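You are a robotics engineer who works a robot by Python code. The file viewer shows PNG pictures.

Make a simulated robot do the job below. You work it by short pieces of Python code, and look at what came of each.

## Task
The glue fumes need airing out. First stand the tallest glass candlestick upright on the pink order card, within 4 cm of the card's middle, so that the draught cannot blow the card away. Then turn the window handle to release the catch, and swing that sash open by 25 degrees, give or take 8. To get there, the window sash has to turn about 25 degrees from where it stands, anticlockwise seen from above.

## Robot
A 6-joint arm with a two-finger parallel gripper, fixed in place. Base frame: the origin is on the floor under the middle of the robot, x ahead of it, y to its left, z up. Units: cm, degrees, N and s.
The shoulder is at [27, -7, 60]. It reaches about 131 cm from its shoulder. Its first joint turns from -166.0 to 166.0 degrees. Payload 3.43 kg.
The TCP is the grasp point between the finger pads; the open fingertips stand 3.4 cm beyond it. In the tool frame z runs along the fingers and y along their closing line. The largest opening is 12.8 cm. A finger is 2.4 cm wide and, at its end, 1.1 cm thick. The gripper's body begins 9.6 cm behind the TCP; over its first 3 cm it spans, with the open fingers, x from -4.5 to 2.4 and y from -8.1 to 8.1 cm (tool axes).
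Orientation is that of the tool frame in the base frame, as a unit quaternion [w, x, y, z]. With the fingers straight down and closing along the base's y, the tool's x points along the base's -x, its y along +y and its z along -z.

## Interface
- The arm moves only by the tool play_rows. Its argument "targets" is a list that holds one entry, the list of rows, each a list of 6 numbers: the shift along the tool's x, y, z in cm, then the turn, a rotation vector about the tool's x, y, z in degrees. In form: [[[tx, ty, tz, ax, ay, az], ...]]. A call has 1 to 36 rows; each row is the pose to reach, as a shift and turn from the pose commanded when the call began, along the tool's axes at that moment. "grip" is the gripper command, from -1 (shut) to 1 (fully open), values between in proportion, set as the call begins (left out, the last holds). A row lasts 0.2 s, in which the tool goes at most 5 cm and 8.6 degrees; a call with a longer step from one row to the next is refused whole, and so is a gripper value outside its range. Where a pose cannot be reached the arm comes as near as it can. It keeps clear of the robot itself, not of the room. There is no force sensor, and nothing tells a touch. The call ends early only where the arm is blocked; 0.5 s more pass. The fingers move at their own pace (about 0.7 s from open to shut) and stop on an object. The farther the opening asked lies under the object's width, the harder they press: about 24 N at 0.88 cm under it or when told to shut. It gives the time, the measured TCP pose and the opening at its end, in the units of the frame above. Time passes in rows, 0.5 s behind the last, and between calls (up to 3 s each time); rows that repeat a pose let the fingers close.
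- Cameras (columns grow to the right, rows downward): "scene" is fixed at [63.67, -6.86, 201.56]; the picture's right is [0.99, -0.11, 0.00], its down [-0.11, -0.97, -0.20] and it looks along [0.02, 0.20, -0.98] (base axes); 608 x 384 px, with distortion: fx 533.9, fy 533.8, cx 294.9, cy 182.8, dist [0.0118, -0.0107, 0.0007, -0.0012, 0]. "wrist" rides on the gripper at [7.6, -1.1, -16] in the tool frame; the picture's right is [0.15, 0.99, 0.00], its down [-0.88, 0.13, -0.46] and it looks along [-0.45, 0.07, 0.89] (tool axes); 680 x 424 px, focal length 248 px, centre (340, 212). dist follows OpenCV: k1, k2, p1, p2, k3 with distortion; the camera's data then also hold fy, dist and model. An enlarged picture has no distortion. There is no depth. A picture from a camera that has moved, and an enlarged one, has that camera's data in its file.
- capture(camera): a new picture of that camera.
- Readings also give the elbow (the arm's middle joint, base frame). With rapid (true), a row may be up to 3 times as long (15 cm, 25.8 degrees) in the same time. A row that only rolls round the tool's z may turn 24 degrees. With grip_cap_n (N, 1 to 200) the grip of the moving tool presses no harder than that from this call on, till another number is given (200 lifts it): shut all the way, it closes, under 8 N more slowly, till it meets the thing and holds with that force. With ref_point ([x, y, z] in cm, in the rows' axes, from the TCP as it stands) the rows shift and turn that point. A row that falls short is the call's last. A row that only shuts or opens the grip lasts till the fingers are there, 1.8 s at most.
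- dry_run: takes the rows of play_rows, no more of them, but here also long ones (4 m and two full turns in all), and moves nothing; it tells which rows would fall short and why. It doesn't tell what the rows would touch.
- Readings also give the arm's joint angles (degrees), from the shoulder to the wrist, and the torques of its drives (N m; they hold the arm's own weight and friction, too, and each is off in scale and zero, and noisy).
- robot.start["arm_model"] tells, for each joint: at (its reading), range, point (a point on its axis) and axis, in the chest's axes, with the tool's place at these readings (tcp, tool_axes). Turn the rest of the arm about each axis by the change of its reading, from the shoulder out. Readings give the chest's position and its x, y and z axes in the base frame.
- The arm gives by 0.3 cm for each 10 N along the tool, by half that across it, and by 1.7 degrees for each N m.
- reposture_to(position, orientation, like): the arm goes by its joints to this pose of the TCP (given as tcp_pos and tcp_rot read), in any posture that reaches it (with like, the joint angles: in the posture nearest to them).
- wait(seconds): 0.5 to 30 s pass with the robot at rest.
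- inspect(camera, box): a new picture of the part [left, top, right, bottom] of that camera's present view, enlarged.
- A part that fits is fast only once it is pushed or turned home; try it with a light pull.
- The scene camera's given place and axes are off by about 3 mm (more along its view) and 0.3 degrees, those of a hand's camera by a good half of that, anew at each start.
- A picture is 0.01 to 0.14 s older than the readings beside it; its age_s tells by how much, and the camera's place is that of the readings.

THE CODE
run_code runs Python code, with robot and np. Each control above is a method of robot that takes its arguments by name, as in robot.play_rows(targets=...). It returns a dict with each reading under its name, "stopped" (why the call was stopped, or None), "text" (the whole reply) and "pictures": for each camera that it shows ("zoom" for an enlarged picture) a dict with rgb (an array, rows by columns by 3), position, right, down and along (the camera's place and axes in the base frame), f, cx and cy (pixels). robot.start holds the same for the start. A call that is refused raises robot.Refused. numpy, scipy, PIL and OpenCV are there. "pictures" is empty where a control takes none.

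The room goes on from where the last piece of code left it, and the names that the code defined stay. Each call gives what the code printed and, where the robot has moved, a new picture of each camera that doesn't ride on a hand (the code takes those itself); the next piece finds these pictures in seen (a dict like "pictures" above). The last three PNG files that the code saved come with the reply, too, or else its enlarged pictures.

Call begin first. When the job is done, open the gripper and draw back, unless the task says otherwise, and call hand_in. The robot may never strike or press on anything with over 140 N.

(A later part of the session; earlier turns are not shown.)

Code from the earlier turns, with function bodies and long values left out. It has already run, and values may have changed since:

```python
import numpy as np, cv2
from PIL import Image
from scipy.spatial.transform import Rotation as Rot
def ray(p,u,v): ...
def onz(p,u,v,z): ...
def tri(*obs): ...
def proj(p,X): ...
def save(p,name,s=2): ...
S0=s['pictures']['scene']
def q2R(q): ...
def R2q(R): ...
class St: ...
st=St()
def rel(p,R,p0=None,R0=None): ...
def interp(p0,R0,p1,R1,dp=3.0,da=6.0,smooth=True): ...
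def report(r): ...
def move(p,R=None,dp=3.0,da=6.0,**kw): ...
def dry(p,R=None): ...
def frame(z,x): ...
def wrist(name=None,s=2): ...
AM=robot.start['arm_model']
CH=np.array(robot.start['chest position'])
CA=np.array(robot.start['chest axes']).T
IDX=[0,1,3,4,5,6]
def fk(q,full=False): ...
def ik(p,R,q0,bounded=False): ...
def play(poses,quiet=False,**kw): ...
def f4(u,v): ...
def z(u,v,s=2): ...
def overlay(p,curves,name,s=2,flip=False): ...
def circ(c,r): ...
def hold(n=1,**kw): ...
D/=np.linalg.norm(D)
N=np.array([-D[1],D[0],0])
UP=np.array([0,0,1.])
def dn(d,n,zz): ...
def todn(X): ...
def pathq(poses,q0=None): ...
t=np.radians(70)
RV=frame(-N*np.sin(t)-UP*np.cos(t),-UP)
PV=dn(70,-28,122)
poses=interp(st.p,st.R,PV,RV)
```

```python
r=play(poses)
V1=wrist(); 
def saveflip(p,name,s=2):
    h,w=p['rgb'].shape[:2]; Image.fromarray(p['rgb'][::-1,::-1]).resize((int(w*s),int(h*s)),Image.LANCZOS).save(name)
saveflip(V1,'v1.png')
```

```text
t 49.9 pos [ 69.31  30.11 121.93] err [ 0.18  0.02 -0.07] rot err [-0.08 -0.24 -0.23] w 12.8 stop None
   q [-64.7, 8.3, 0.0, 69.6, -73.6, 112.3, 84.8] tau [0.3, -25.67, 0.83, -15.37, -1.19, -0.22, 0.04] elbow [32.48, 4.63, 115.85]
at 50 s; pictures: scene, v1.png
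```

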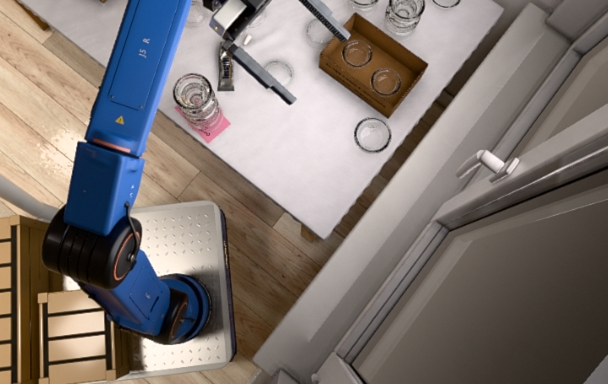

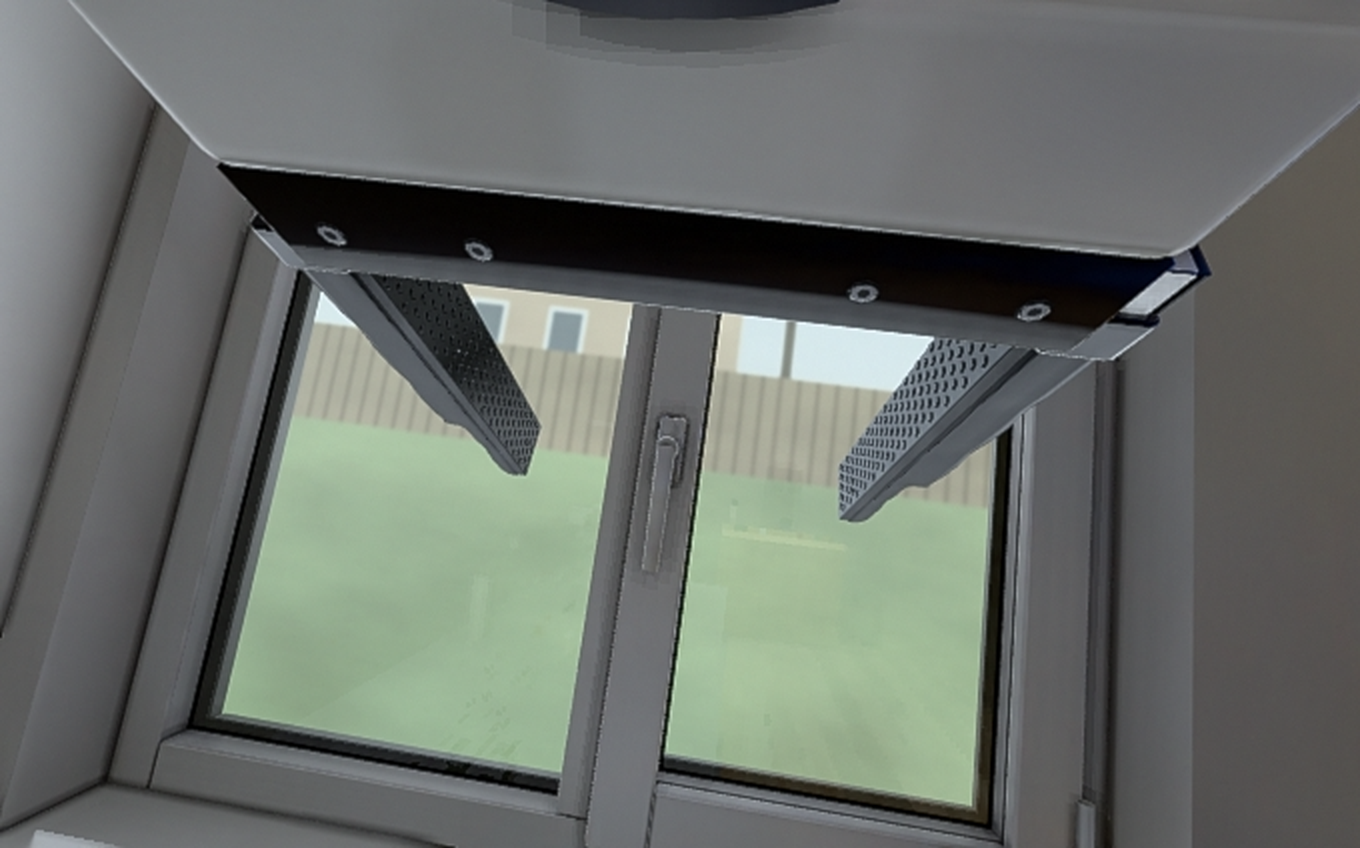

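```python
H1=robot.inspect(camera='wrist',box=[270,125,430,225])['pictures']['zoom']; save(H1,'h1.png',2)
H2=robot.inspect(camera='scene',box=[440,130,541,194])['pictures']['zoom']; save(H2,'h2.png',2)
H3=robot.inspect(camera='scene',box=[150,65,269,150])['pictures']['zoom']
overlay(H3,[circ([46.4,38.9,zz],4.4) for zz in (75.2,91.0)]+[[[45.05,46.12,75.2],[52.55,35.86,75.2],[46.5,31.4,75.2],[38.97,41.6,75.2],[45.05,46.12,75.2]]],'h3.png')
print(V1['position'],todn(V1['position']))
for nme,a,b in [('tip',(651,571),(460,175)),('hubfront',(667,443),(480,155))]:
    X,e=tri((V1,*f4(*a)),(S0,*b)); print(nme,X,todn(X),e)
```

```text
[ 56.1   41.69 120.2 ] [ 69.09 -10.58 120.2 ]
tip [ 94.     9.73 111.85] [ 73.01 -60.   111.85] [0.21, 0.21]
hubfront [ 93.43  10.23 124.25] [ 72.96 -59.25 124.25] [0.03, 0.03]
at 50 s; pictures: h1.png, h2.png, h3.png
```

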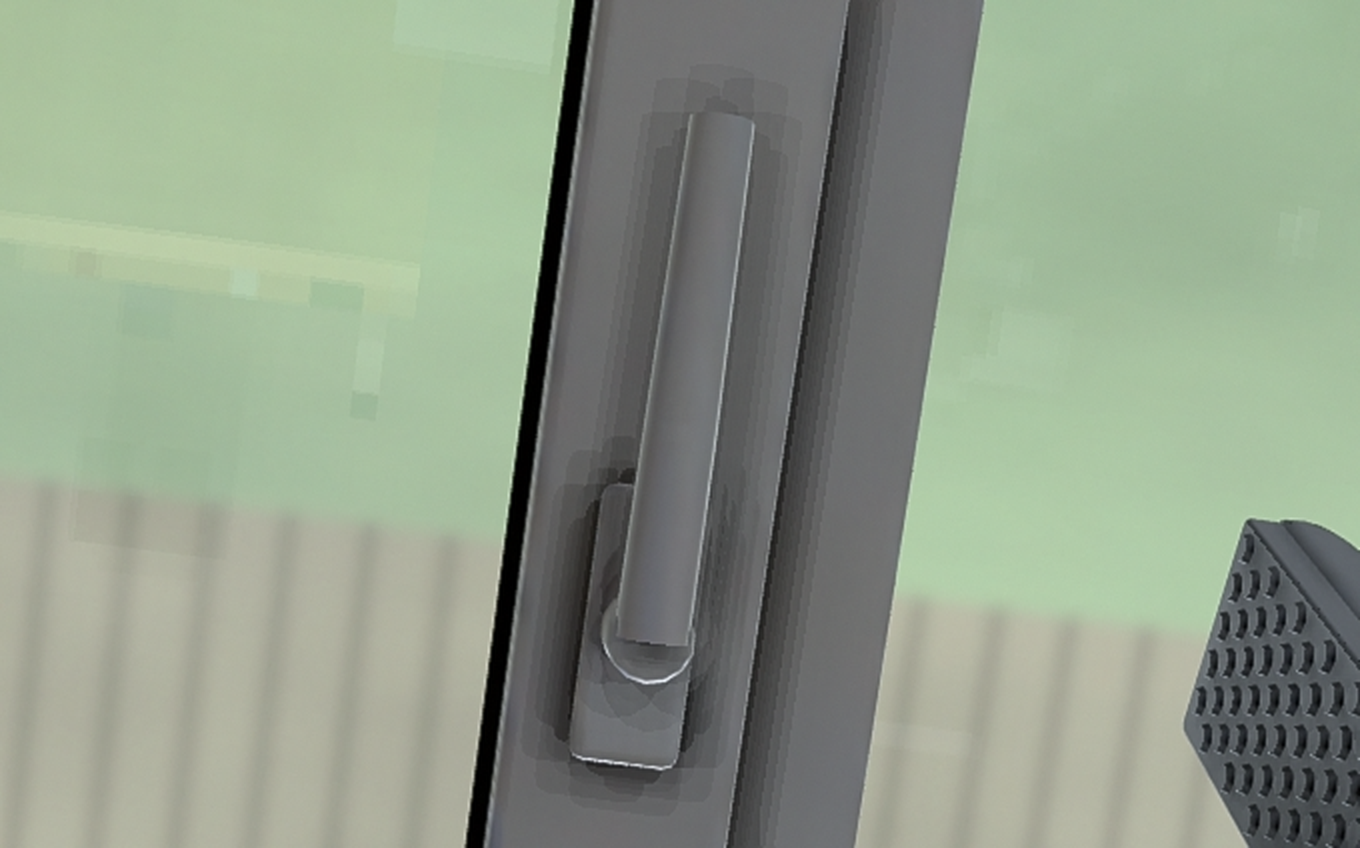

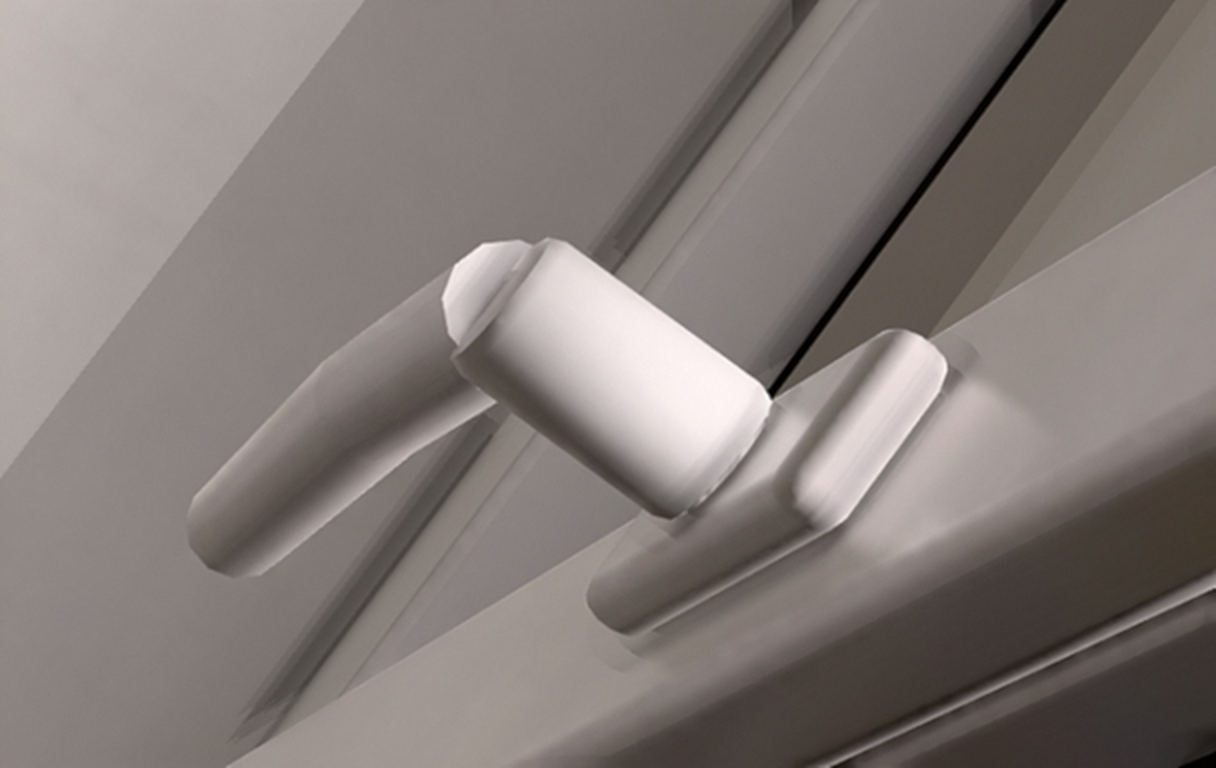

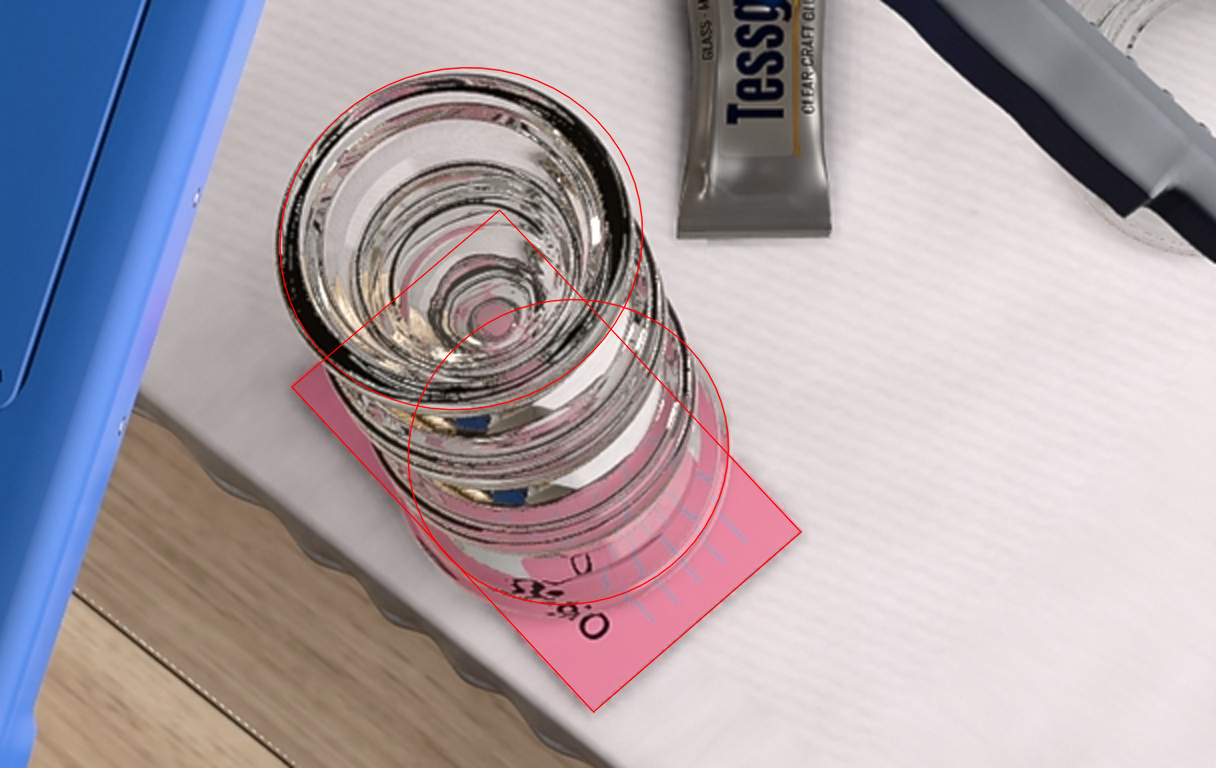

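```python
for nme,a,b in [('hubfront',(648,637),(499,297)),('tip',(722,120),(228,535)),('platetopfront',(622,762),(850,410)),('platebot_r',(604,487),(592,600))]:
    X,e=tri((H1,*z(*a)),(H2,*z(*b))); print(nme,X,todn(X),e)
t=np.radians(52); hv=Rot.from_rotvec([0,0,np.radians(-15)]).apply(-N); RV2=frame(hv*np.sin(t)-UP*np.cos(t),-UP)
PV2=dn(50,-36,108); print(PV2)
poses=interp(st.p,st.R,PV2,RV2); qs=pathq(poses)
```

```text
hubfront [ 93.66  10.22 123.97] [ 73.12 -59.42 123.97] [0.14, 0.14]
tip [ 93.88   9.93 112.04] [ 73.07 -59.78 112.04] [0.02, 0.02]
platetopfront [ 96.27   7.67 127.44] [ 73.14 -63.06 127.44] [0.07, 0.07]
platebot_r [ 95.34   6.79 120.72] [ 71.86 -63.02 120.72] [0.19, 0.19]
[ 60.75420237  10.24338295 108.        ]
min [-64.1 -11.3   0.   73.5 -70.4 110.9  87.6] 
max [-55.3   5.9   0.   99.  -49.9 113.3 104.1] 
end [-55.3 -11.3   0.   99.  -49.9 110.9 104.1] maxstep 3.5999999999999943
at 50 s; pictures: none, as the robot has not moved
```

```python
r=play(poses)
V2=wrist(); saveflip(V2,'v2.png')
H4=robot.inspect(camera='scene',box=[260,320,361,384])['pictures']['zoom']; save(H4,'h4.png',2)
H5=robot.inspect(camera='scene',box=[390,190,491,254])['pictures']['zoom']; save(H5,'h5.png',2)
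```

```text
t 52.2 pos [ 60.83  10.23 107.9 ] err [ 0.08 -0.01 -0.1 ] rot err [-0.04 -0.28 -0.2 ] w 12.8 stop None
   q [-55.4, -11.4, 0.0, 99.0, -50.1, 111.1, 104.5] tau [0.67, -9.17, 0.93, -16.07, -0.9, 0.3, -0.05] elbow [23.36, -12.74, 116.68]
at 52 s; pictures: scene, v2.png, h4.png, h5.png
```

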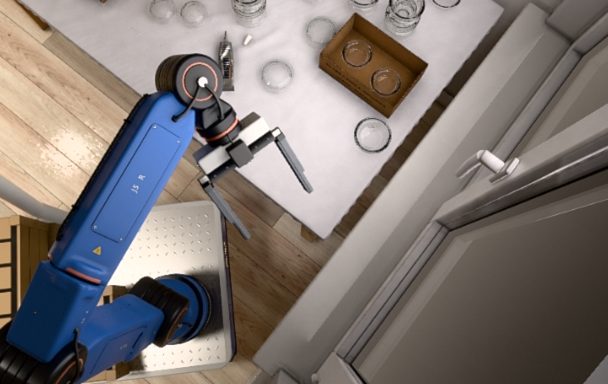

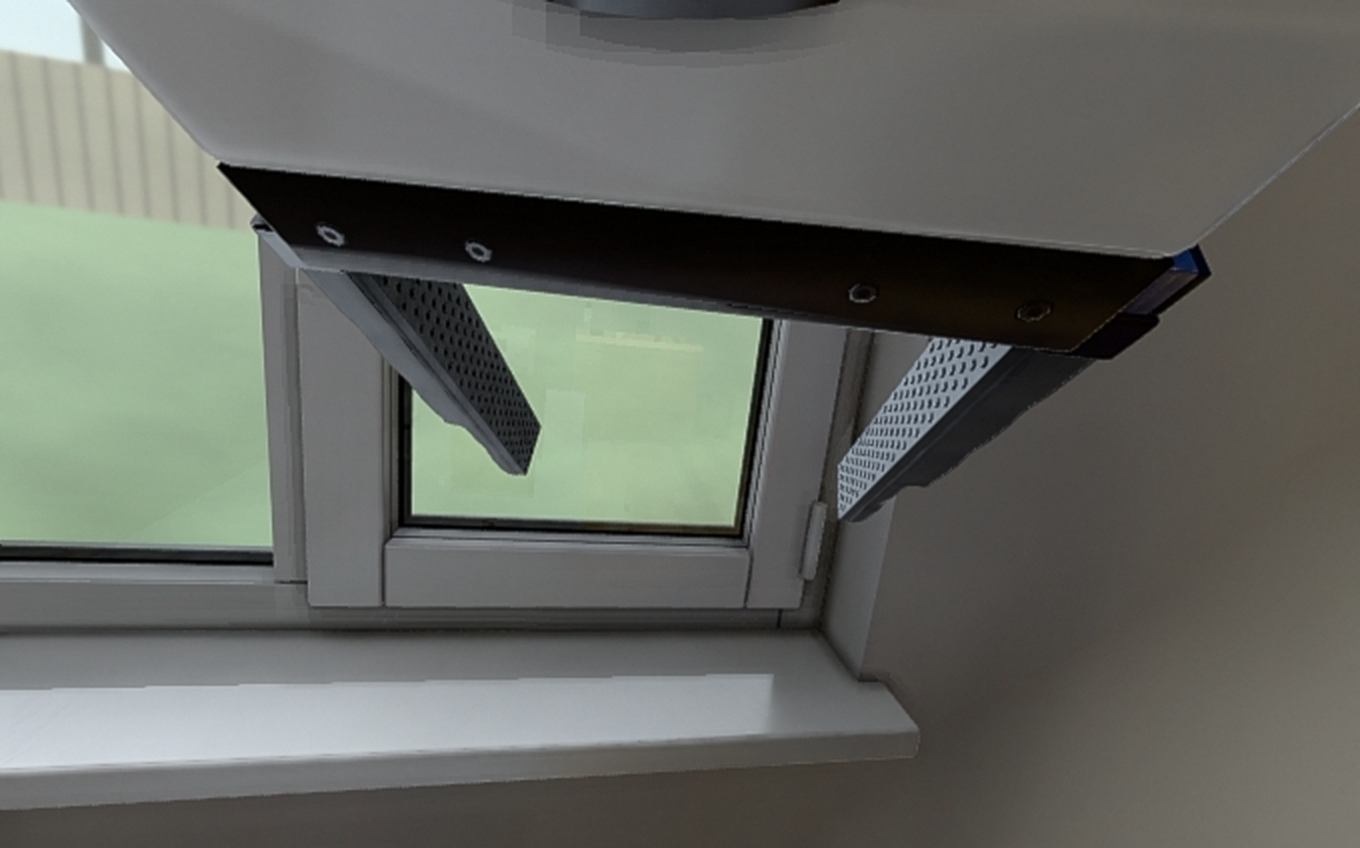

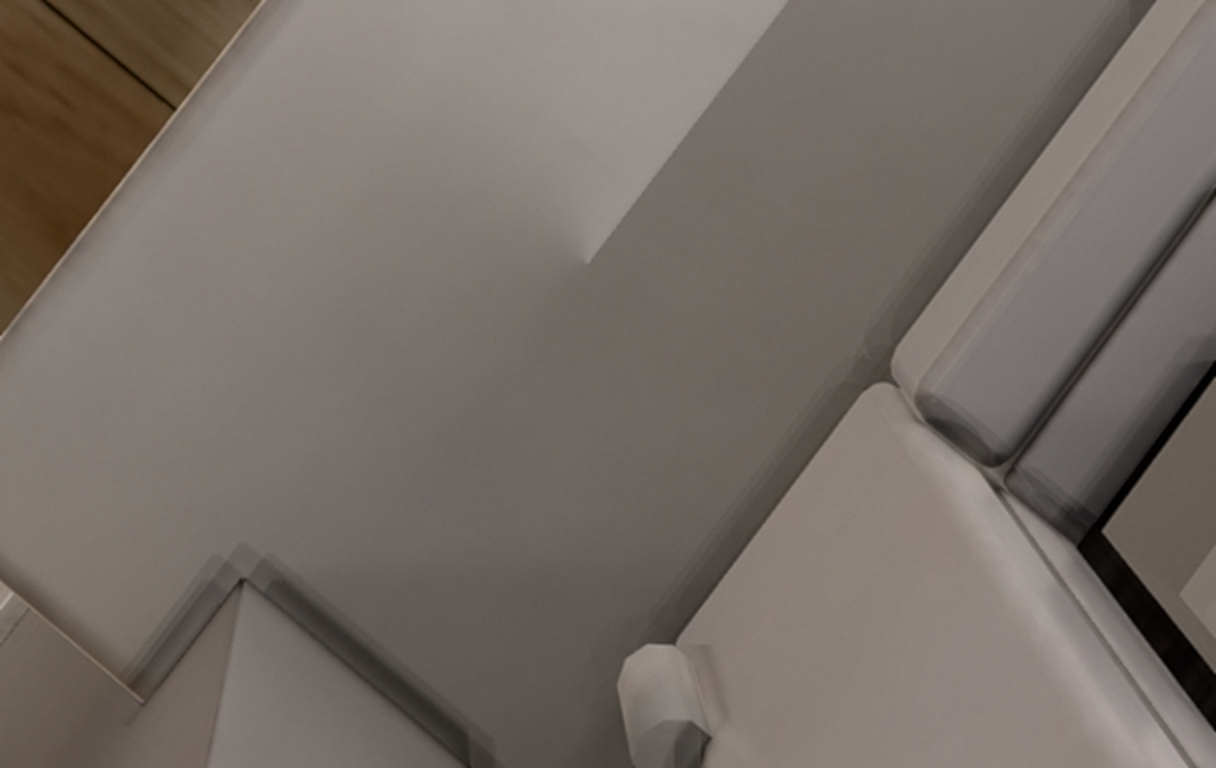

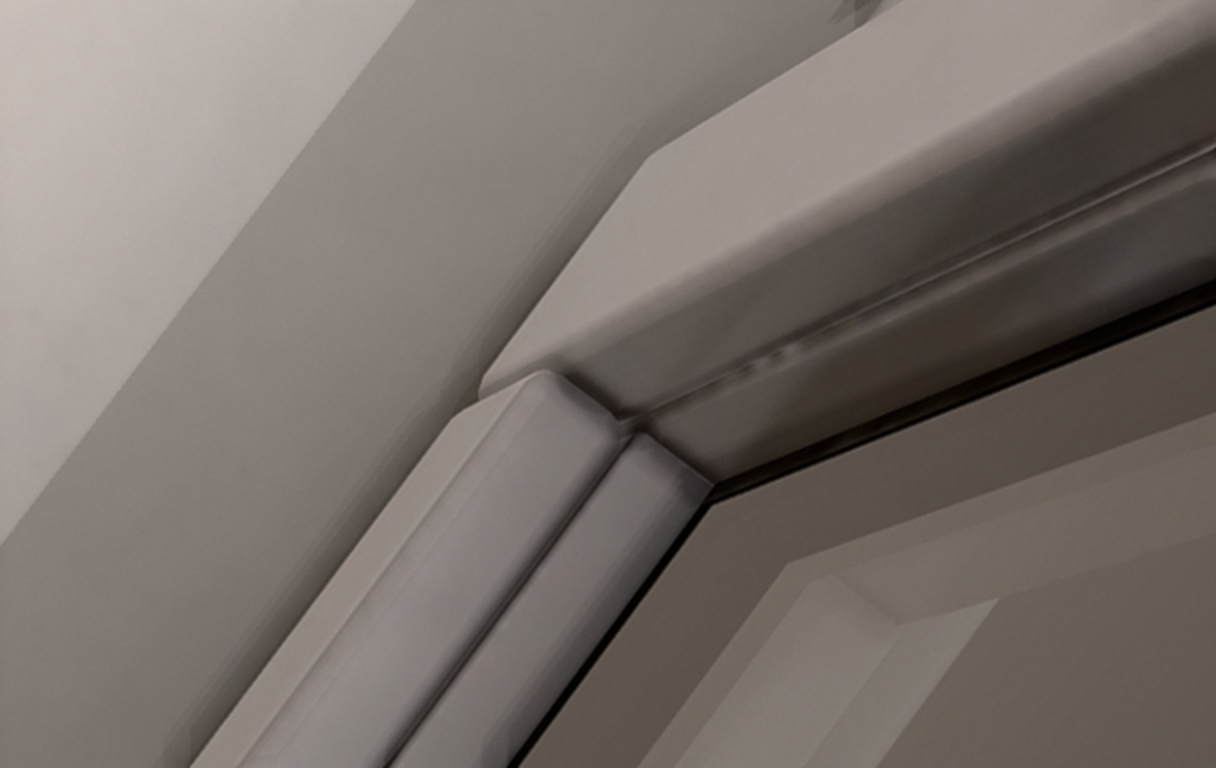

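```python
def T(nme,*o):
    X,e=tri(*o); print(nme,X,todn(X),e); return X
hb=T('hinge top',(V2,*f4(819,503)),(H4,*z(671,756)),(V1,*f4(1088,801)))
T('hinge bottom',(V2,*f4(808,579)),(H4,*z(655,678)))
a=T('sash free bottom corner',(V2,*f4(309,605)),(H5,*z(650,156)))
b=T('joint free bottom',(V2,*f4(383,605)),(H5,*z(472,403)))
c=T('joint hinge bottom',(V2,*f4(746,607)),(H4,*z(885,378)))
e=T('joint free top',(V2,*f4(386,543)),(H5,*z(541,371)),(V1,*f4(657,783)))
f=T('joint hinge top',(V2,*f4(750,547)),(H4,*z(918,410)),(V1,*f4(1003,841)))
for u,v in ((a,c),(b,c),(e,f)): print(np.degrees(np.arctan2(*(u-v)[1::-1])))
print(np.degrees(np.arctan2(D[1],D[0])))
T('sill corner',(V2,*f4(918,728)),(S0,*z(634,900,2.5)))
```

```text
hinge top [ 65.6  -23.46  96.19] [ 29.44 -63.14  96.19] [0.23, 0.13, 0.26]
hinge bottom [ 65.59 -23.57  87.64] [ 29.36 -63.21  87.64] [0.19, 0.19]
sash free bottom corner [98.88  9.03 83.93] [ 75.94 -63.96  83.93] [0.16, 0.16]
joint free bottom [94.78  4.78 83.93] [ 70.04 -64.04  83.93] [0.24, 0.24]
joint hinge bottom [ 70.25 -19.6   84.09] [ 35.45 -63.74  84.09] [0.21, 0.21]
joint free top [94.37  4.57 90.56] [ 69.6  -63.89  90.56] [0.48, 0.18, 0.45]
joint hinge top [ 70.68 -19.36  90.95] [ 35.93 -63.87  90.95] [0.31, 0.16, 0.44]
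45.00000000000001
44.82428256017149
45.288762508551315
45.32415936738454
sill corner [ 52.97 -19.69  80.27] [ 23.24 -51.51  80.27] [0.19, 0.19]
at 52 s; pictures: none, as the robot has not moved
```

```python
D=np.array([1,1,0])/np.sqrt(2); N=np.array([-D[1],D[0],0])
HINGE=np.array([65.6,-23.5,0]); HUB=np.array([93.66,10.22,124.0])
print(todn(HINGE),todn(HUB))
RH=frame(-N,-UP)
def pose_at(p0,R0,phi,th):
    # phi: handle turn, anticlockwise seen from the room (about +N); th: sash swing about +z
    A=Rot.from_rotvec(N*np.radians(phi)).as_matrix(); B=Rot.from_rotvec(UP*np.radians(th)).as_matrix()
    p=HUB+A@(p0-HUB); p=HINGE+B@(p-HINGE); return p,B@A@R0
G=HUB-UP*7+N*0.6
pre=G+N*10
poses=interp(st.p,st.R,dn(66,-40,116),RH)+interp(dn(66,-40,116),RH,pre,RH)
qs=pathq(poses)
q2=pathq(interp(pre,RH,G,RH)+[pose_at(G,RH,a,0) for a in range(0,91,5)],qs[-1])
q3=pathq([pose_at(G,RH,90,a) for a in range(0,31,2)],q2[-1])
print(todn(pose_at(G,RH,90,0)[0]),todn(pose_at(G,RH,90,25)[0]))
```

```text
[ 29.77 -63.     0.  ] [ 73.45 -59.   124.  ]
min [-56.8  -9.6   0.   88.8 -89.9  90.7  94.6] 
max [-45.7   5.9   0.   98.4 -55.5 110.2 102.7] 
end [-45.7   5.9   0.   88.8 -89.9  90.7  94.6] maxstep 5.600000000000001
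min [-43.3   0.1   0.   87.2 -90.7  80.   -2.8] 
max [-34.9   6.6   0.   91.2 -89.5  88.3  94.6] 
end [-34.9   0.1   0.   87.2 -89.5  80.   -2.8] maxstep 5.8
min [-53.9 -19.9   0.   87.2 -89.5  69.   -5.3] 
max [-3.49e+01  1.00e-01  0.00e+00  1.05e+02 -8.81e+01  8.00e+01 -2.60e+00] 
end [-53.9 -19.9   0.  105.  -88.1  69.   -5.3] maxstep 1.4000000000000057
[ 66.45 -58.4  124.  ] [ 61.07 -43.33 124.  ]
at 52 s; pictures: none, as the robot has not moved
```

```python
r=play(poses,grip=0.0)
V3=wrist()
lever=[[HUB,HUB-UP*12-N*0.35],[HUB-D*2,HUB+D*2],[HUB,HUB-N*4.6]]
overlay(V3,lever,'v3.png',flip=True)
H6=robot.inspect(camera='wrist',box=[220,110,460,260])['pictures']['zoom']; save(H6,'h6.png',2)
```

```text
t 54.8 pos [ 86.38  17.47 117.07] err [ 0.22 -0.25  0.07] rot err [-0.17 -0.19 -0.18] w 6.37 stop None
   q [-45.5, 5.8, 0.0, 88.7, -90.2, 90.7, 94.6] tau [-0.13, -25.47, 0.59, -16.39, -1.41, 0.01, 0.07] elbow [34.07, 0.36, 116.32]
at 55 s; pictures: scene, v3.png, h6.png
```

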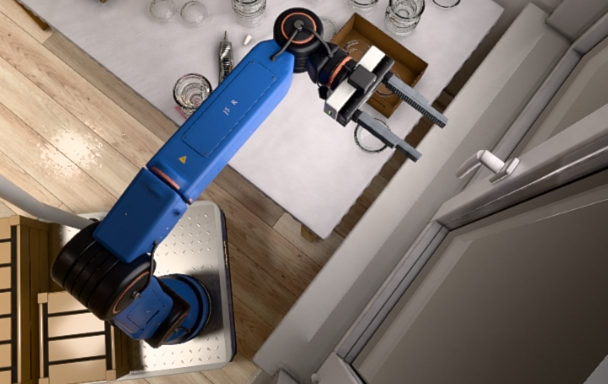

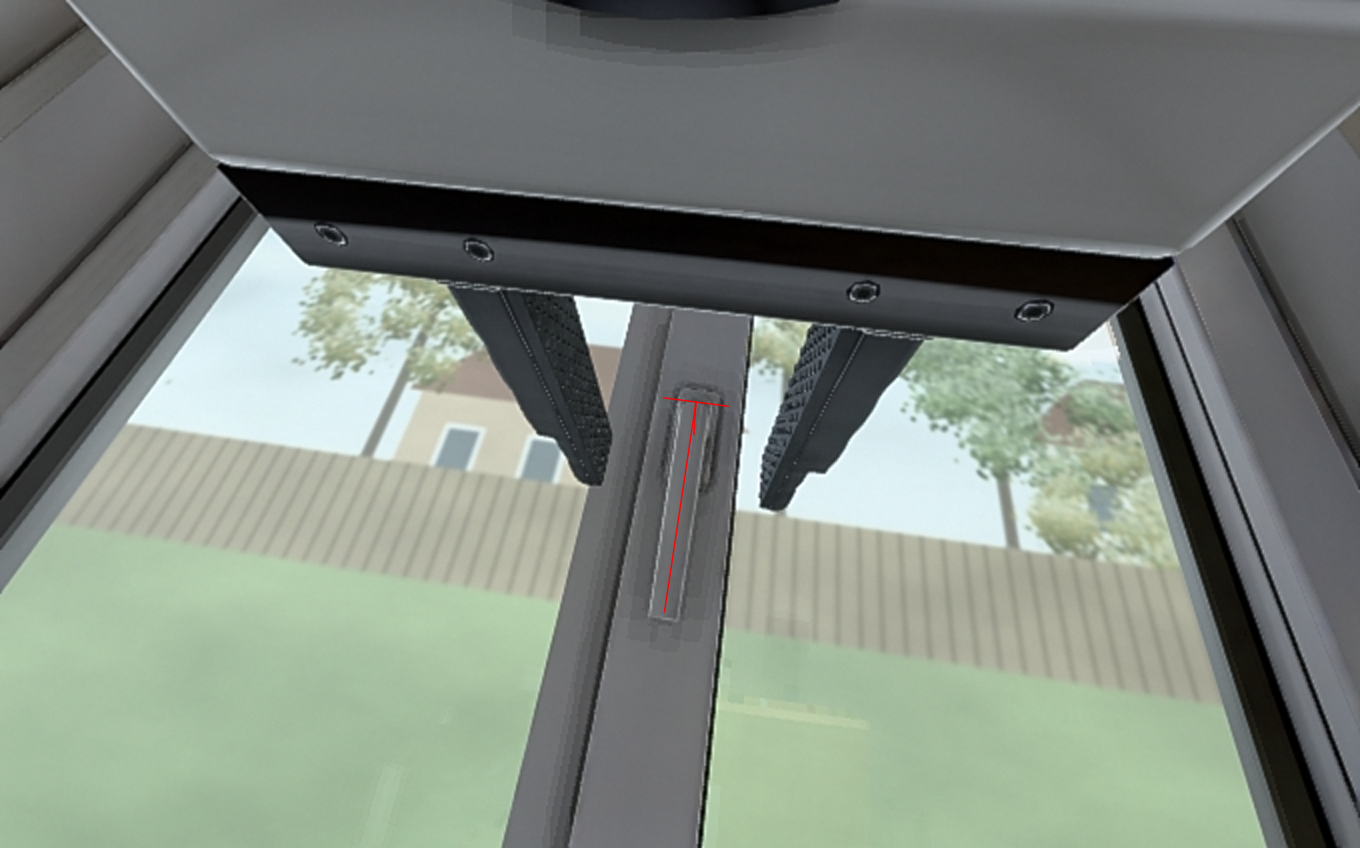

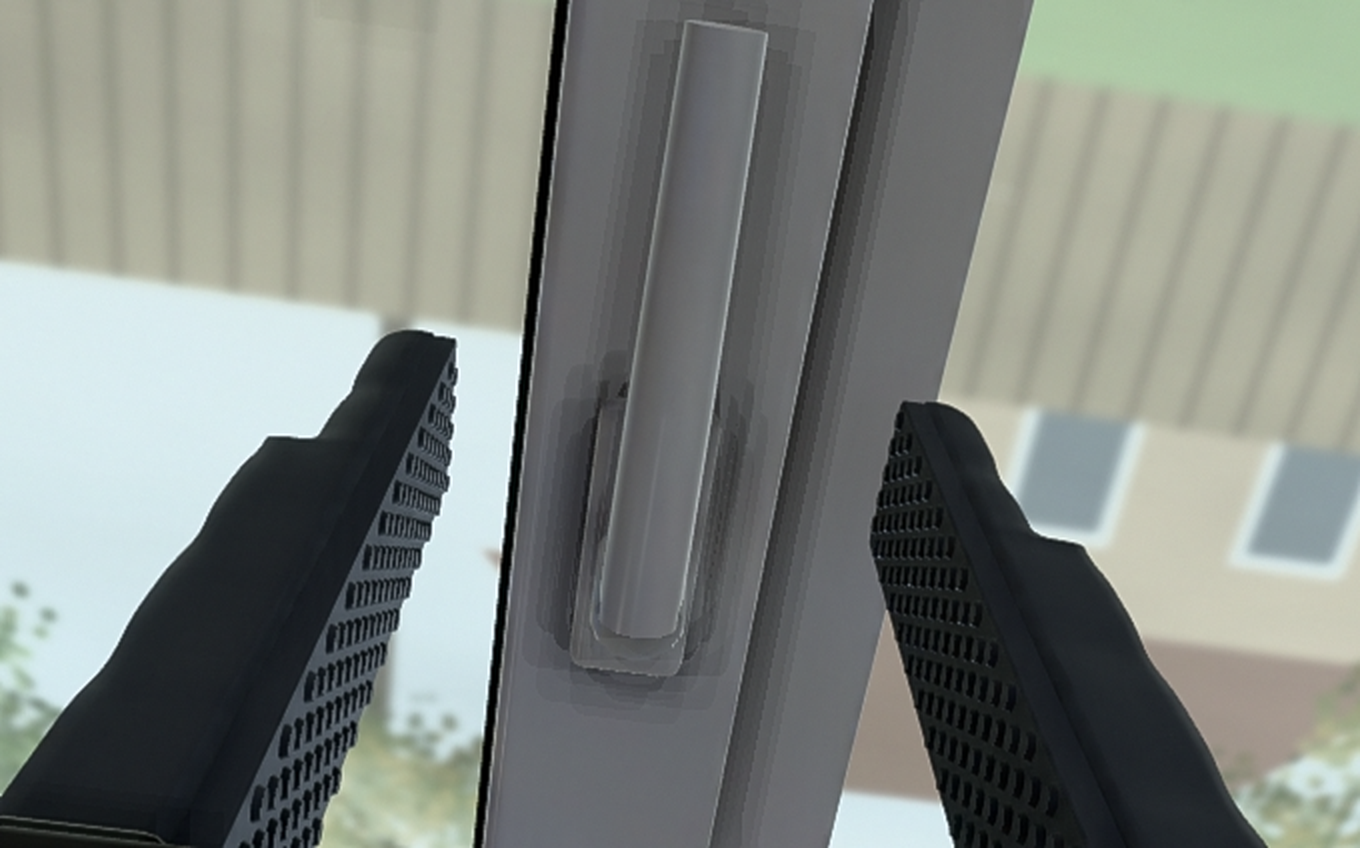

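```python
T('hub',(H6,*z(640,618)),(H1,*z(648,637)),(H2,*z(499,297)))
T('tip',(H6,*z(725,28)),(H1,*z(722,120)),(H2,*z(228,535)))
T('platetop',(H6,*z(626,671)),(H1,*z(622,762)),(H2,*z(850,410)))
pm=np.array(r['tcp_pos']); Rm=q2R(r['tcp_rot'])
for u,v in ((455,338),(903,402),(872,535),(455,460)):
    o,d=ray(H6,*z(u,v)); o=Rm.T@(o-pm); d=Rm.T@d; print((o+d*(3.4-o[2])/d[2]).round(2))
print(todn(pm))
```

```text
hub [ 93.78  10.2  123.8 ] [ 73.52 -59.1  123.8 ] [0.2, 0.22, 0.18]
tip [ 93.94   9.93 111.9 ] [ 73.45 -59.4  111.9 ] [0.13, 0.13, 0.04]
platetop [ 96.37   7.65 127.31] [ 73.55 -62.73 127.31] [0.17, 0.16, 0.11]
[ 1.41 -3.35  3.4 ]
[1.41 3.1  3.4 ]
[-0.73  3.1   3.4 ]
[-0.44 -3.22  3.4 ]
[ 73.43 -48.73 117.07]
at 55 s; pictures: none, as the robot has not moved
```

```python
HUB=dn(73.6,-59.1,124.0)
G=dn(73.6,-58.2,117.0)
r=move(G+N*3,RH,dp=1.5,grip=-0.3)
r=move(G,RH,dp=0.6)
print(todn(np.array(r['tcp_pos'])))
tau_free=np.mean([hold(1,quiet=True)['joint torques'] for i in range(3)],axis=0); print(tau_free)
V4=wrist(); saveflip(V4,'v4.png')
H7=robot.inspect(camera='scene',box=[420,115,541,191])['pictures']['zoom']; save(H7,'h7.png',2)
```

```text
t 56.1 pos [ 91.36  12.9  116.97] err [ 0.28 -0.11 -0.03] rot err [-0.07  0.03 -0.15] w 4.46 stop None
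   q [-39.0, 6.4, 0.0, 87.9, -90.6, 84.2, 94.4] tau [-0.49, -25.86, 0.93, -16.52, -1.35, -0.03, 0.07] elbow [35.62, -0.28, 116.59]
t 57.8 pos [ 93.34  10.72 117.08] err [ 0.14 -0.17  0.08] rot err [-0.11 -0.04  0.03] w 4.46 stop None
   q [-36.3, 6.7, 0.0, 87.5, -90.8, 81.5, 94.2] tau [0.34, -26.58, 0.97, -16.59, -1.41, 0.0, 0.11] elbow [36.01, -0.41, 116.27]
[ 73.58 -58.42 117.08]
[  0.05333333 -26.13333333   0.98333333 -17.02333333  -1.35
   0.05         0.04      ]
at 59 s; pictures: scene, v4.png, h7.png
```

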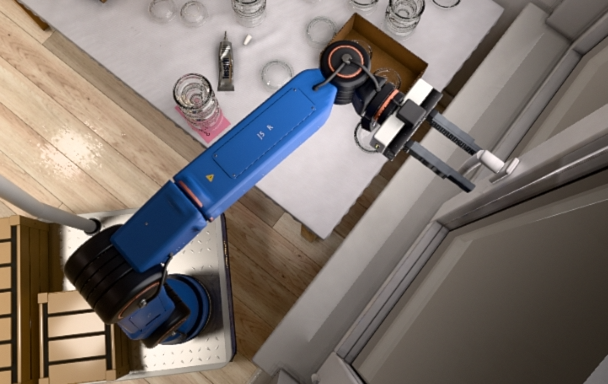

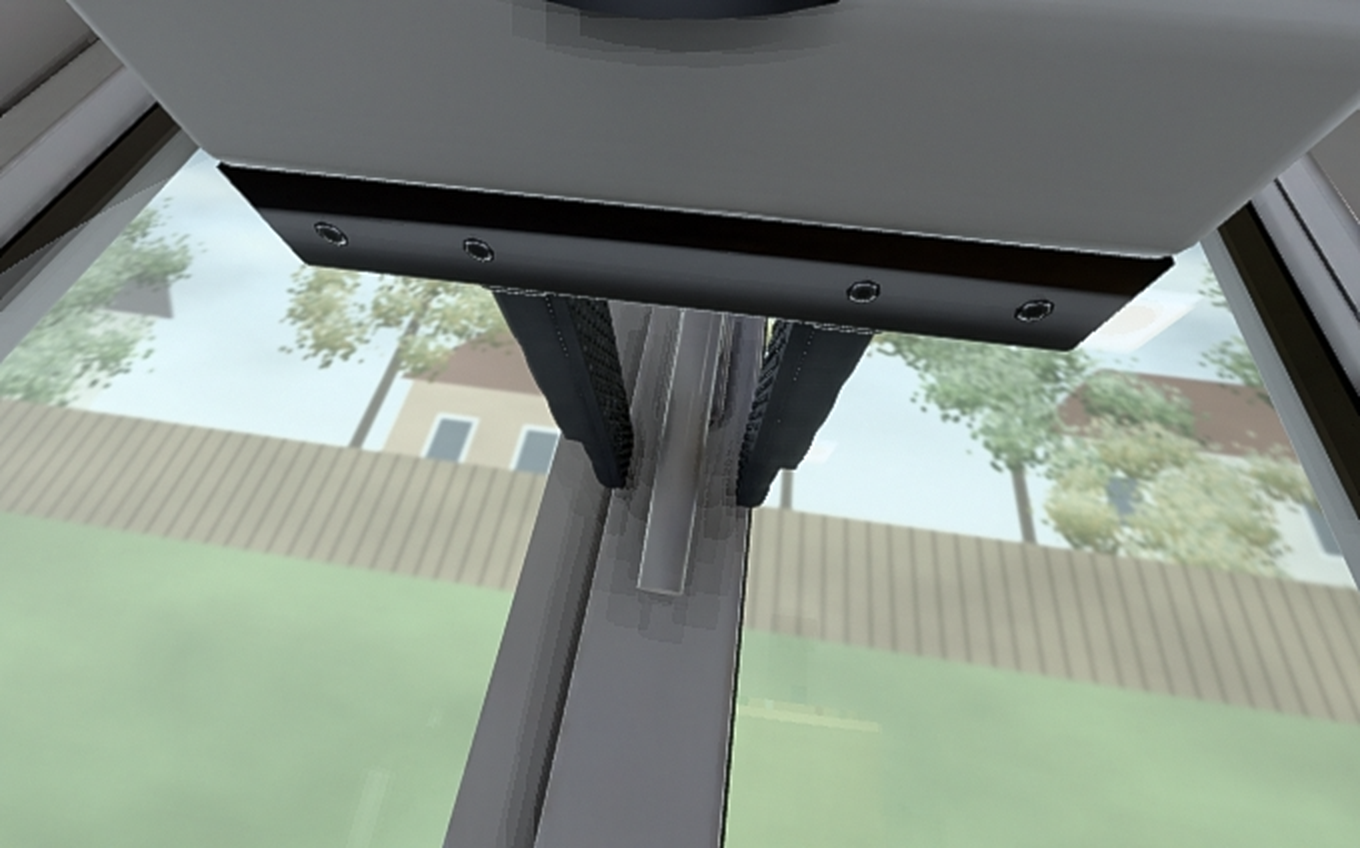

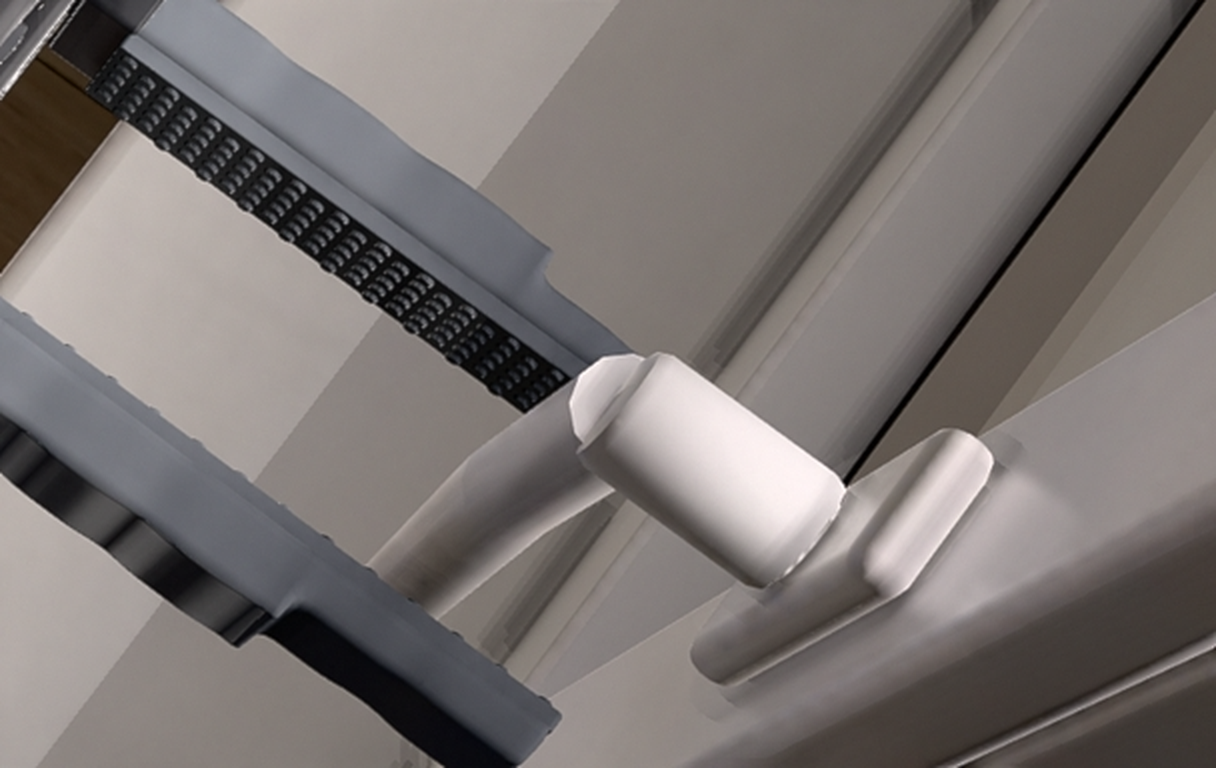

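```python
data=[([-12.7,1.6,0,92.6,0,85.8,12.7],[0.19,-21.21,0.81,-16.67,-0.01,-0.09,0.03]),
([-19.1,2.8,0,67.5,0,109.6,19.1],[0.38,-20.33,1.04,-15.11,0.05,-0.02,0.07]),
([-37.7,7.8,0,57.2,0,114.6,37.7],[0.34,-23.88,1.12,-14.29,-0.08,-0.09,-0.02]),
([-47.5,2.5,0,69.9,12.9,86.2,-31.1],[0.86,-21.25,1.07,-15.53,0.29,-0.6,0.05]),
([-48.2,2.6,0,77.3,38.1,70.1,-55.4],[0.52,-22.06,0.95,-16.68,0.71,-0.72,0.07]),
([-87.8,-3.2,0,82.6,-43.0,85.8,70.5],[0.9,-16.3,0.93,-16.22,-0.78,-0.3,0.05]),
([-92.8,-7.0,0,100.9,-45.3,78.8,84.2],[0.52,-13.42,0.84,-17.13,-0.95,-0.07,0.04]),
([-60.7,-4.0,0,80.5,-0.3,103.3,15.5],[1.09,-14.87,0.82,-14.72,-0.01,-0.01,-0.01]),
([-40.4,-5.8,0,84.5,-0.2,101.2,-4.5],[-0.53,-14.03,0.69,-15.74,-0.06,-0.06,0.07]),
([-40.6,-7.6,0,95.9,-0.3,91.6,-4.3],[0.71,-13.47,0.81,-16.93,0.01,0.06,0.0]),
([-40.8,-7.5,0,98.2,-0.3,89.3,-4.1],[0.04,-13.73,0.68,-16.94,-0.04,-0.03,0.1]),
([-40.8,-7.4,0,107.6,-0.3,79.7,-4.0],[-0.07,-13.14,0.65,-16.8,-0.1,-0.09,0.04]),
([-67.3,-3.5,0,103.9,-0.2,79.6,22.6],[0.21,-16.72,1.0,-16.21,-0.06,0.05,0.04]),
([-67.3,-3.6,0,93.4,-0.2,90.2,22.6],[0.32,-15.86,1.25,-16.35,-0.03,-0.03,0.0]),
([-67.4,-1.4,0,78.9,-0.2,102.4,22.6],[-0.7,-17.27,1.04,-15.88,-0.11,0.01,0.11]),
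([-64.7,8.3,0,69.6,-73.6,112.3,84.8],[0.3,-25.67,0.83,-15.37,-1.19,-0.22,0.04]),
([-55.4,-11.4,0,99.0,-50.1,111.1,104.5],[0.67,-9.17,0.93,-16.07,-0.9,0.3,-0.05]),
([-45.5,5.8,0,88.7,-90.2,90.7,94.6],[-0.13,-25.47,0.59,-16.39,-1.41,0.01,0.07]),
([-39.0,6.4,0,87.9,-90.6,84.2,94.4],[-0.49,-25.86,0.93,-16.52,-1.35,-0.03,0.07]),
([-36.3,6.7,0,87.5,-90.8,81.5,94.2],list(tau_free))]
def jac(q):
    R=np.eye(3); t=np.zeros(3); P=[];Ax=[]
    for i in range(7):
        pt=np.array(AM['point'][i]); P.append((CH+CA@(R@pt+t))/100)
        if i==2: Ax.append(np.zeros(3)); continue
        a=np.array(AM['axis'][i]); a=a/np.linalg.norm(a); Ax.append(CA@R@a)
        Ri=Rot.from_rotvec(a*np.radians(q[i]-AM['at'][i])).as_matrix(); t=R@(pt-Ri@pt)+t; R=R@Ri
    p=(CH+CA@(R@np.array(AM['tcp'])+t))/100
    return P,Ax,p
def feats(q):
    P,Ax,p=jac(q); F=np.zeros((7,4))
    for k,(X,last) in enumerate([(P[3],1),(P[4],3),(P[5],3),(p,5)]):
        for j in range(last+1): F[j,k]=Ax[j]@np.cross(X-P[j],[0,0,1])
    return np.c_[F,np.eye(7)][IDX]
A=np.vstack([feats(q) for q,t_ in data]); b=np.concatenate([np.array(t_)[IDX] for q,t_ in data])
sig=np.array([.45,.35,.3,.06,.06,.04]); Wt=np.tile(1/sig,len(data))
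gp=np.linalg.lstsq(A*Wt[:,None],b*Wt,rcond=None)[0]; print(gp.round(2),(A@gp-b).reshape(-1,6).std(0).round(2))
def force(r):
    q=r['joint angles']; te=np.array(r['joint torques'])[IDX]-feats(q)@gp
    P,Ax,p=jac(q); J=np.array([np.r_[np.cross(Ax[j],p-P[j]),Ax[j]] for j in IDX])
    pri=np.diag(1/np.array([50,50,50,.4,.4,1.5]))
    w_=np.linalg.lstsq(np.vstack([J/sig[:,None],pri]),np.r_[te/sig,np.zeros(6)],rcond=None)[0]
    return w_[:3],w_[3:]
def frep(r,tag=''):
    F,M=force(r); pm=np.array(r['tcp_pos']); Rm=q2R(r['tcp_rot'])
    print(tag,'dn',todn(pm),'err',todn(pm-st.p),'rot',Rot.from_matrix(st.R.T@Rm).as_rotvec(degrees=True).round(1),'F(dn)',todn(F).round(1),'F(tool)',(Rm.T@F).round(1),'M(tool)',(Rm.T@M).round(2),'w',r['grip_width'])
    return F
frep(st.last,'free')
r=hold(8,grip=-1,grip_cap_n=8,quiet=True); frep(r,'soft')
r=hold(3,grip=-1,grip_cap_n=200,quiet=True); frep(r,'firm')
```

```text
[ 4.385e+01  9.670e+00  3.027e+01  5.310e+00  2.600e-01  3.080e+00
 -0.000e+00  2.260e+00 -2.000e-02 -4.000e-02  4.000e-02] [0.47 0.33 0.3  0.05 0.06 0.04]
free dn [ 73.55 -58.44 117.08] err [-0.05 -0.24  0.08] rot [ 0.1 -0.2 -0.1] F(dn) [0.6 0.3 0.6] F(tool) [-0.7  0.6 -0.3] M(tool) [0.15 0.13 0.03] w 4.46
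soft dn [ 73.59 -58.44 117.04] err [-0.01 -0.24  0.04] rot [ 0.1 -0.1  0.1] F(dn) [-2.4 -0.6 -0.2] F(tool) [ 0.2 -2.4  0.6] M(tool) [-0.06  0.03  0.08] w 1.71
firm dn [ 73.59 -58.44 117.05] err [-0.01 -0.24  0.05] rot [0.1 0.  0. ] F(dn) [-1.9 -1.3  0.2] F(tool) [-0.2 -1.9  1.3] M(tool) [ 0.06  0.35 -0.1 ] w 1.65
at 64 s; pictures: scene
```

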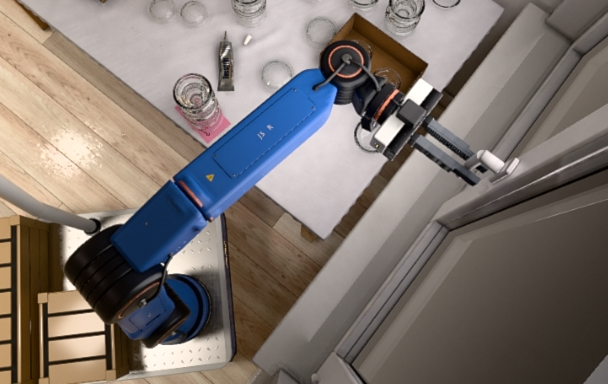

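```python
G0=st.p.copy(); R0=st.R.copy(); phi=0
for a in (2,4,7,10):
    r=play([pose_at(G0,R0,x,0) for x in np.linspace(phi,a,3)[1:]],quiet=True); phi=a
    F=frep(r,f'phi {a}')
    if np.linalg.norm(F)>25 or not st.ok: break
```

```text
phi 2 dn [ 73.57 -58.43 117.05] err [ 0.22 -0.23  0.05] rot [-0.4 -0.1  1.3] F(dn) [-9.4 -1.3 -1.2] F(tool) [ 1.3 -9.4  1.2] M(tool) [ 0.01 -0.01 -0.67] w 1.7
phi 4 dn [ 73.52 -58.19 117.07] err [0.41 0.01 0.05] rot [-0.5 -0.3  1.3] F(dn) [-15.6  -0.   -1.2] F(tool) [  1.9 -15.5  -0.1] M(tool) [ 0.32  0.19 -0.69] w 1.79
phi 7 dn [ 73.5  -58.18 117.11] err [0.75 0.02 0.06] rot [-0.8 -0.3  1.6] F(dn) [-28.1  -0.6  -4.4] F(tool) [  7.  -27.6   0.1] M(tool) [ 0.63  0.05 -0.69] w 1.89
at 66 s; pictures: scene
```

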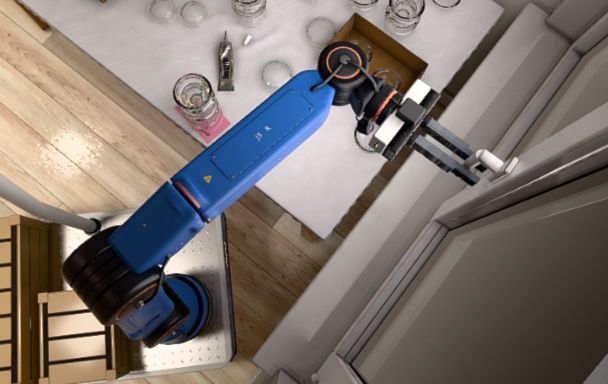

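```python
for a in (3,0,-2,-4,-7,-10):
    r=play([pose_at(G0,R0,x,0) for x in np.linspace(phi,a,3)[1:]],quiet=True); phi=a
    F=frep(r,f'phi {a}')
    if np.linalg.norm(F)>25 or not st.ok: break
```

```text
phi 3 dn [ 73.5  -58.17 117.06] err [0.27 0.03 0.05] rot [-0.1 -0.2  0.6] F(dn) [-15.4   1.4  -1.2] F(tool) [  1.8 -15.4  -1.4] M(tool) [-0.05  0.03 -0.59] w 1.74
phi 0 dn [ 73.55 -58.51 116.96] err [-0.05 -0.31 -0.04] rot [ 0.2 -0.2 -0. ] F(dn) [-0.8 -1.7  0.1] F(tool) [-0.1 -0.8  1.7] M(tool) [ 0.07 -0.02  0.13] w 1.68
phi -2 dn [ 73.57 -58.53 116.98] err [-0.28 -0.33 -0.02] rot [ 0.4 -0.1 -1.1] F(dn) [10.1 -1.6  1.8] F(tool) [-1.6 10.1  1.6] M(tool) [-0.42 -0.04  0.62] w 1.71
phi -4 dn [ 73.57 -58.54 117.01] err [-0.51 -0.34 -0.01] rot [ 0.5 -0.2 -0.9] F(dn) [17.1 -2.4  2.7] F(tool) [-1.7 17.2  2.2] M(tool) [-0.36 -0.02  0.66] w 1.78
phi -7 dn [ 73.72 -58.44 117.16] err [-0.73 -0.24  0.11] rot [ 1.  -0.2 -1.2] F(dn) [27.8 -5.3  5.5] F(tool) [-2.7 28.3  4.8] M(tool) [-0.43  0.16  0.66] w 1.88
at 69 s; pictures: scene
```

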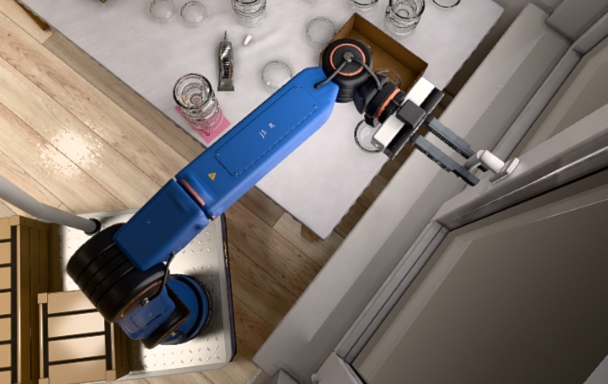

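```python
Hm=robot.inspect(camera='scene',box=[420,115,541,191])['pictures']['zoom']
r=play([pose_at(G0,R0,x,0) for x in np.linspace(phi,0,5)[1:]],quiet=True); phi=0; frep(r)
r=hold(3,grip=-0.3,quiet=True); frep(r)
r=move(G0+N*8+UP*9,dp=2)
H8=robot.inspect(camera='wrist',box=[270,40,430,220])['pictures']['zoom']; saveflip(H8,'h8.png',2)
H9=robot.inspect(camera='scene',box=[420,115,541,191])['pictures']['zoom']; save(H9,'h9.png',2); save(Hm,'hm.png',2)
```

```text
dn [ 73.5  -58.43 117.12] err [-0.1  -0.23  0.12] rot [ 0.2 -0.1  0.2] F(dn) [ 2.2  0.6 -0.3] F(tool) [ 0.3  2.2 -0.7] M(tool) [ 0.05 -0.17  0.08] w 1.68
 dn [ 73.5  -58.43 117.12] err [-0.1  -0.23  0.12] rot [ 0.1 -0.1  0.2] F(dn) [-0.4  0.6  0. ] F(tool) [-0.1 -0.4 -0.6] M(tool) [-0.08  0.01 -0.02] w 4.5
t 73.1 pos [ 87.75  16.45 126.1 ] err [ 0.21 -0.1   0.1 ] rot err [ 0.12 -0.14 -0.26] w 4.5 stop None
   q [-43.9, 7.1, 0.0, 76.3, -89.9, 89.1, 83.7] tau [-0.22, -25.88, 0.57, -16.61, -1.4, -0.17, 0.09] elbow [35.3, 1.11, 116.05]
at 73 s; pictures: scene, h8.png, h9.png, hm.png
```

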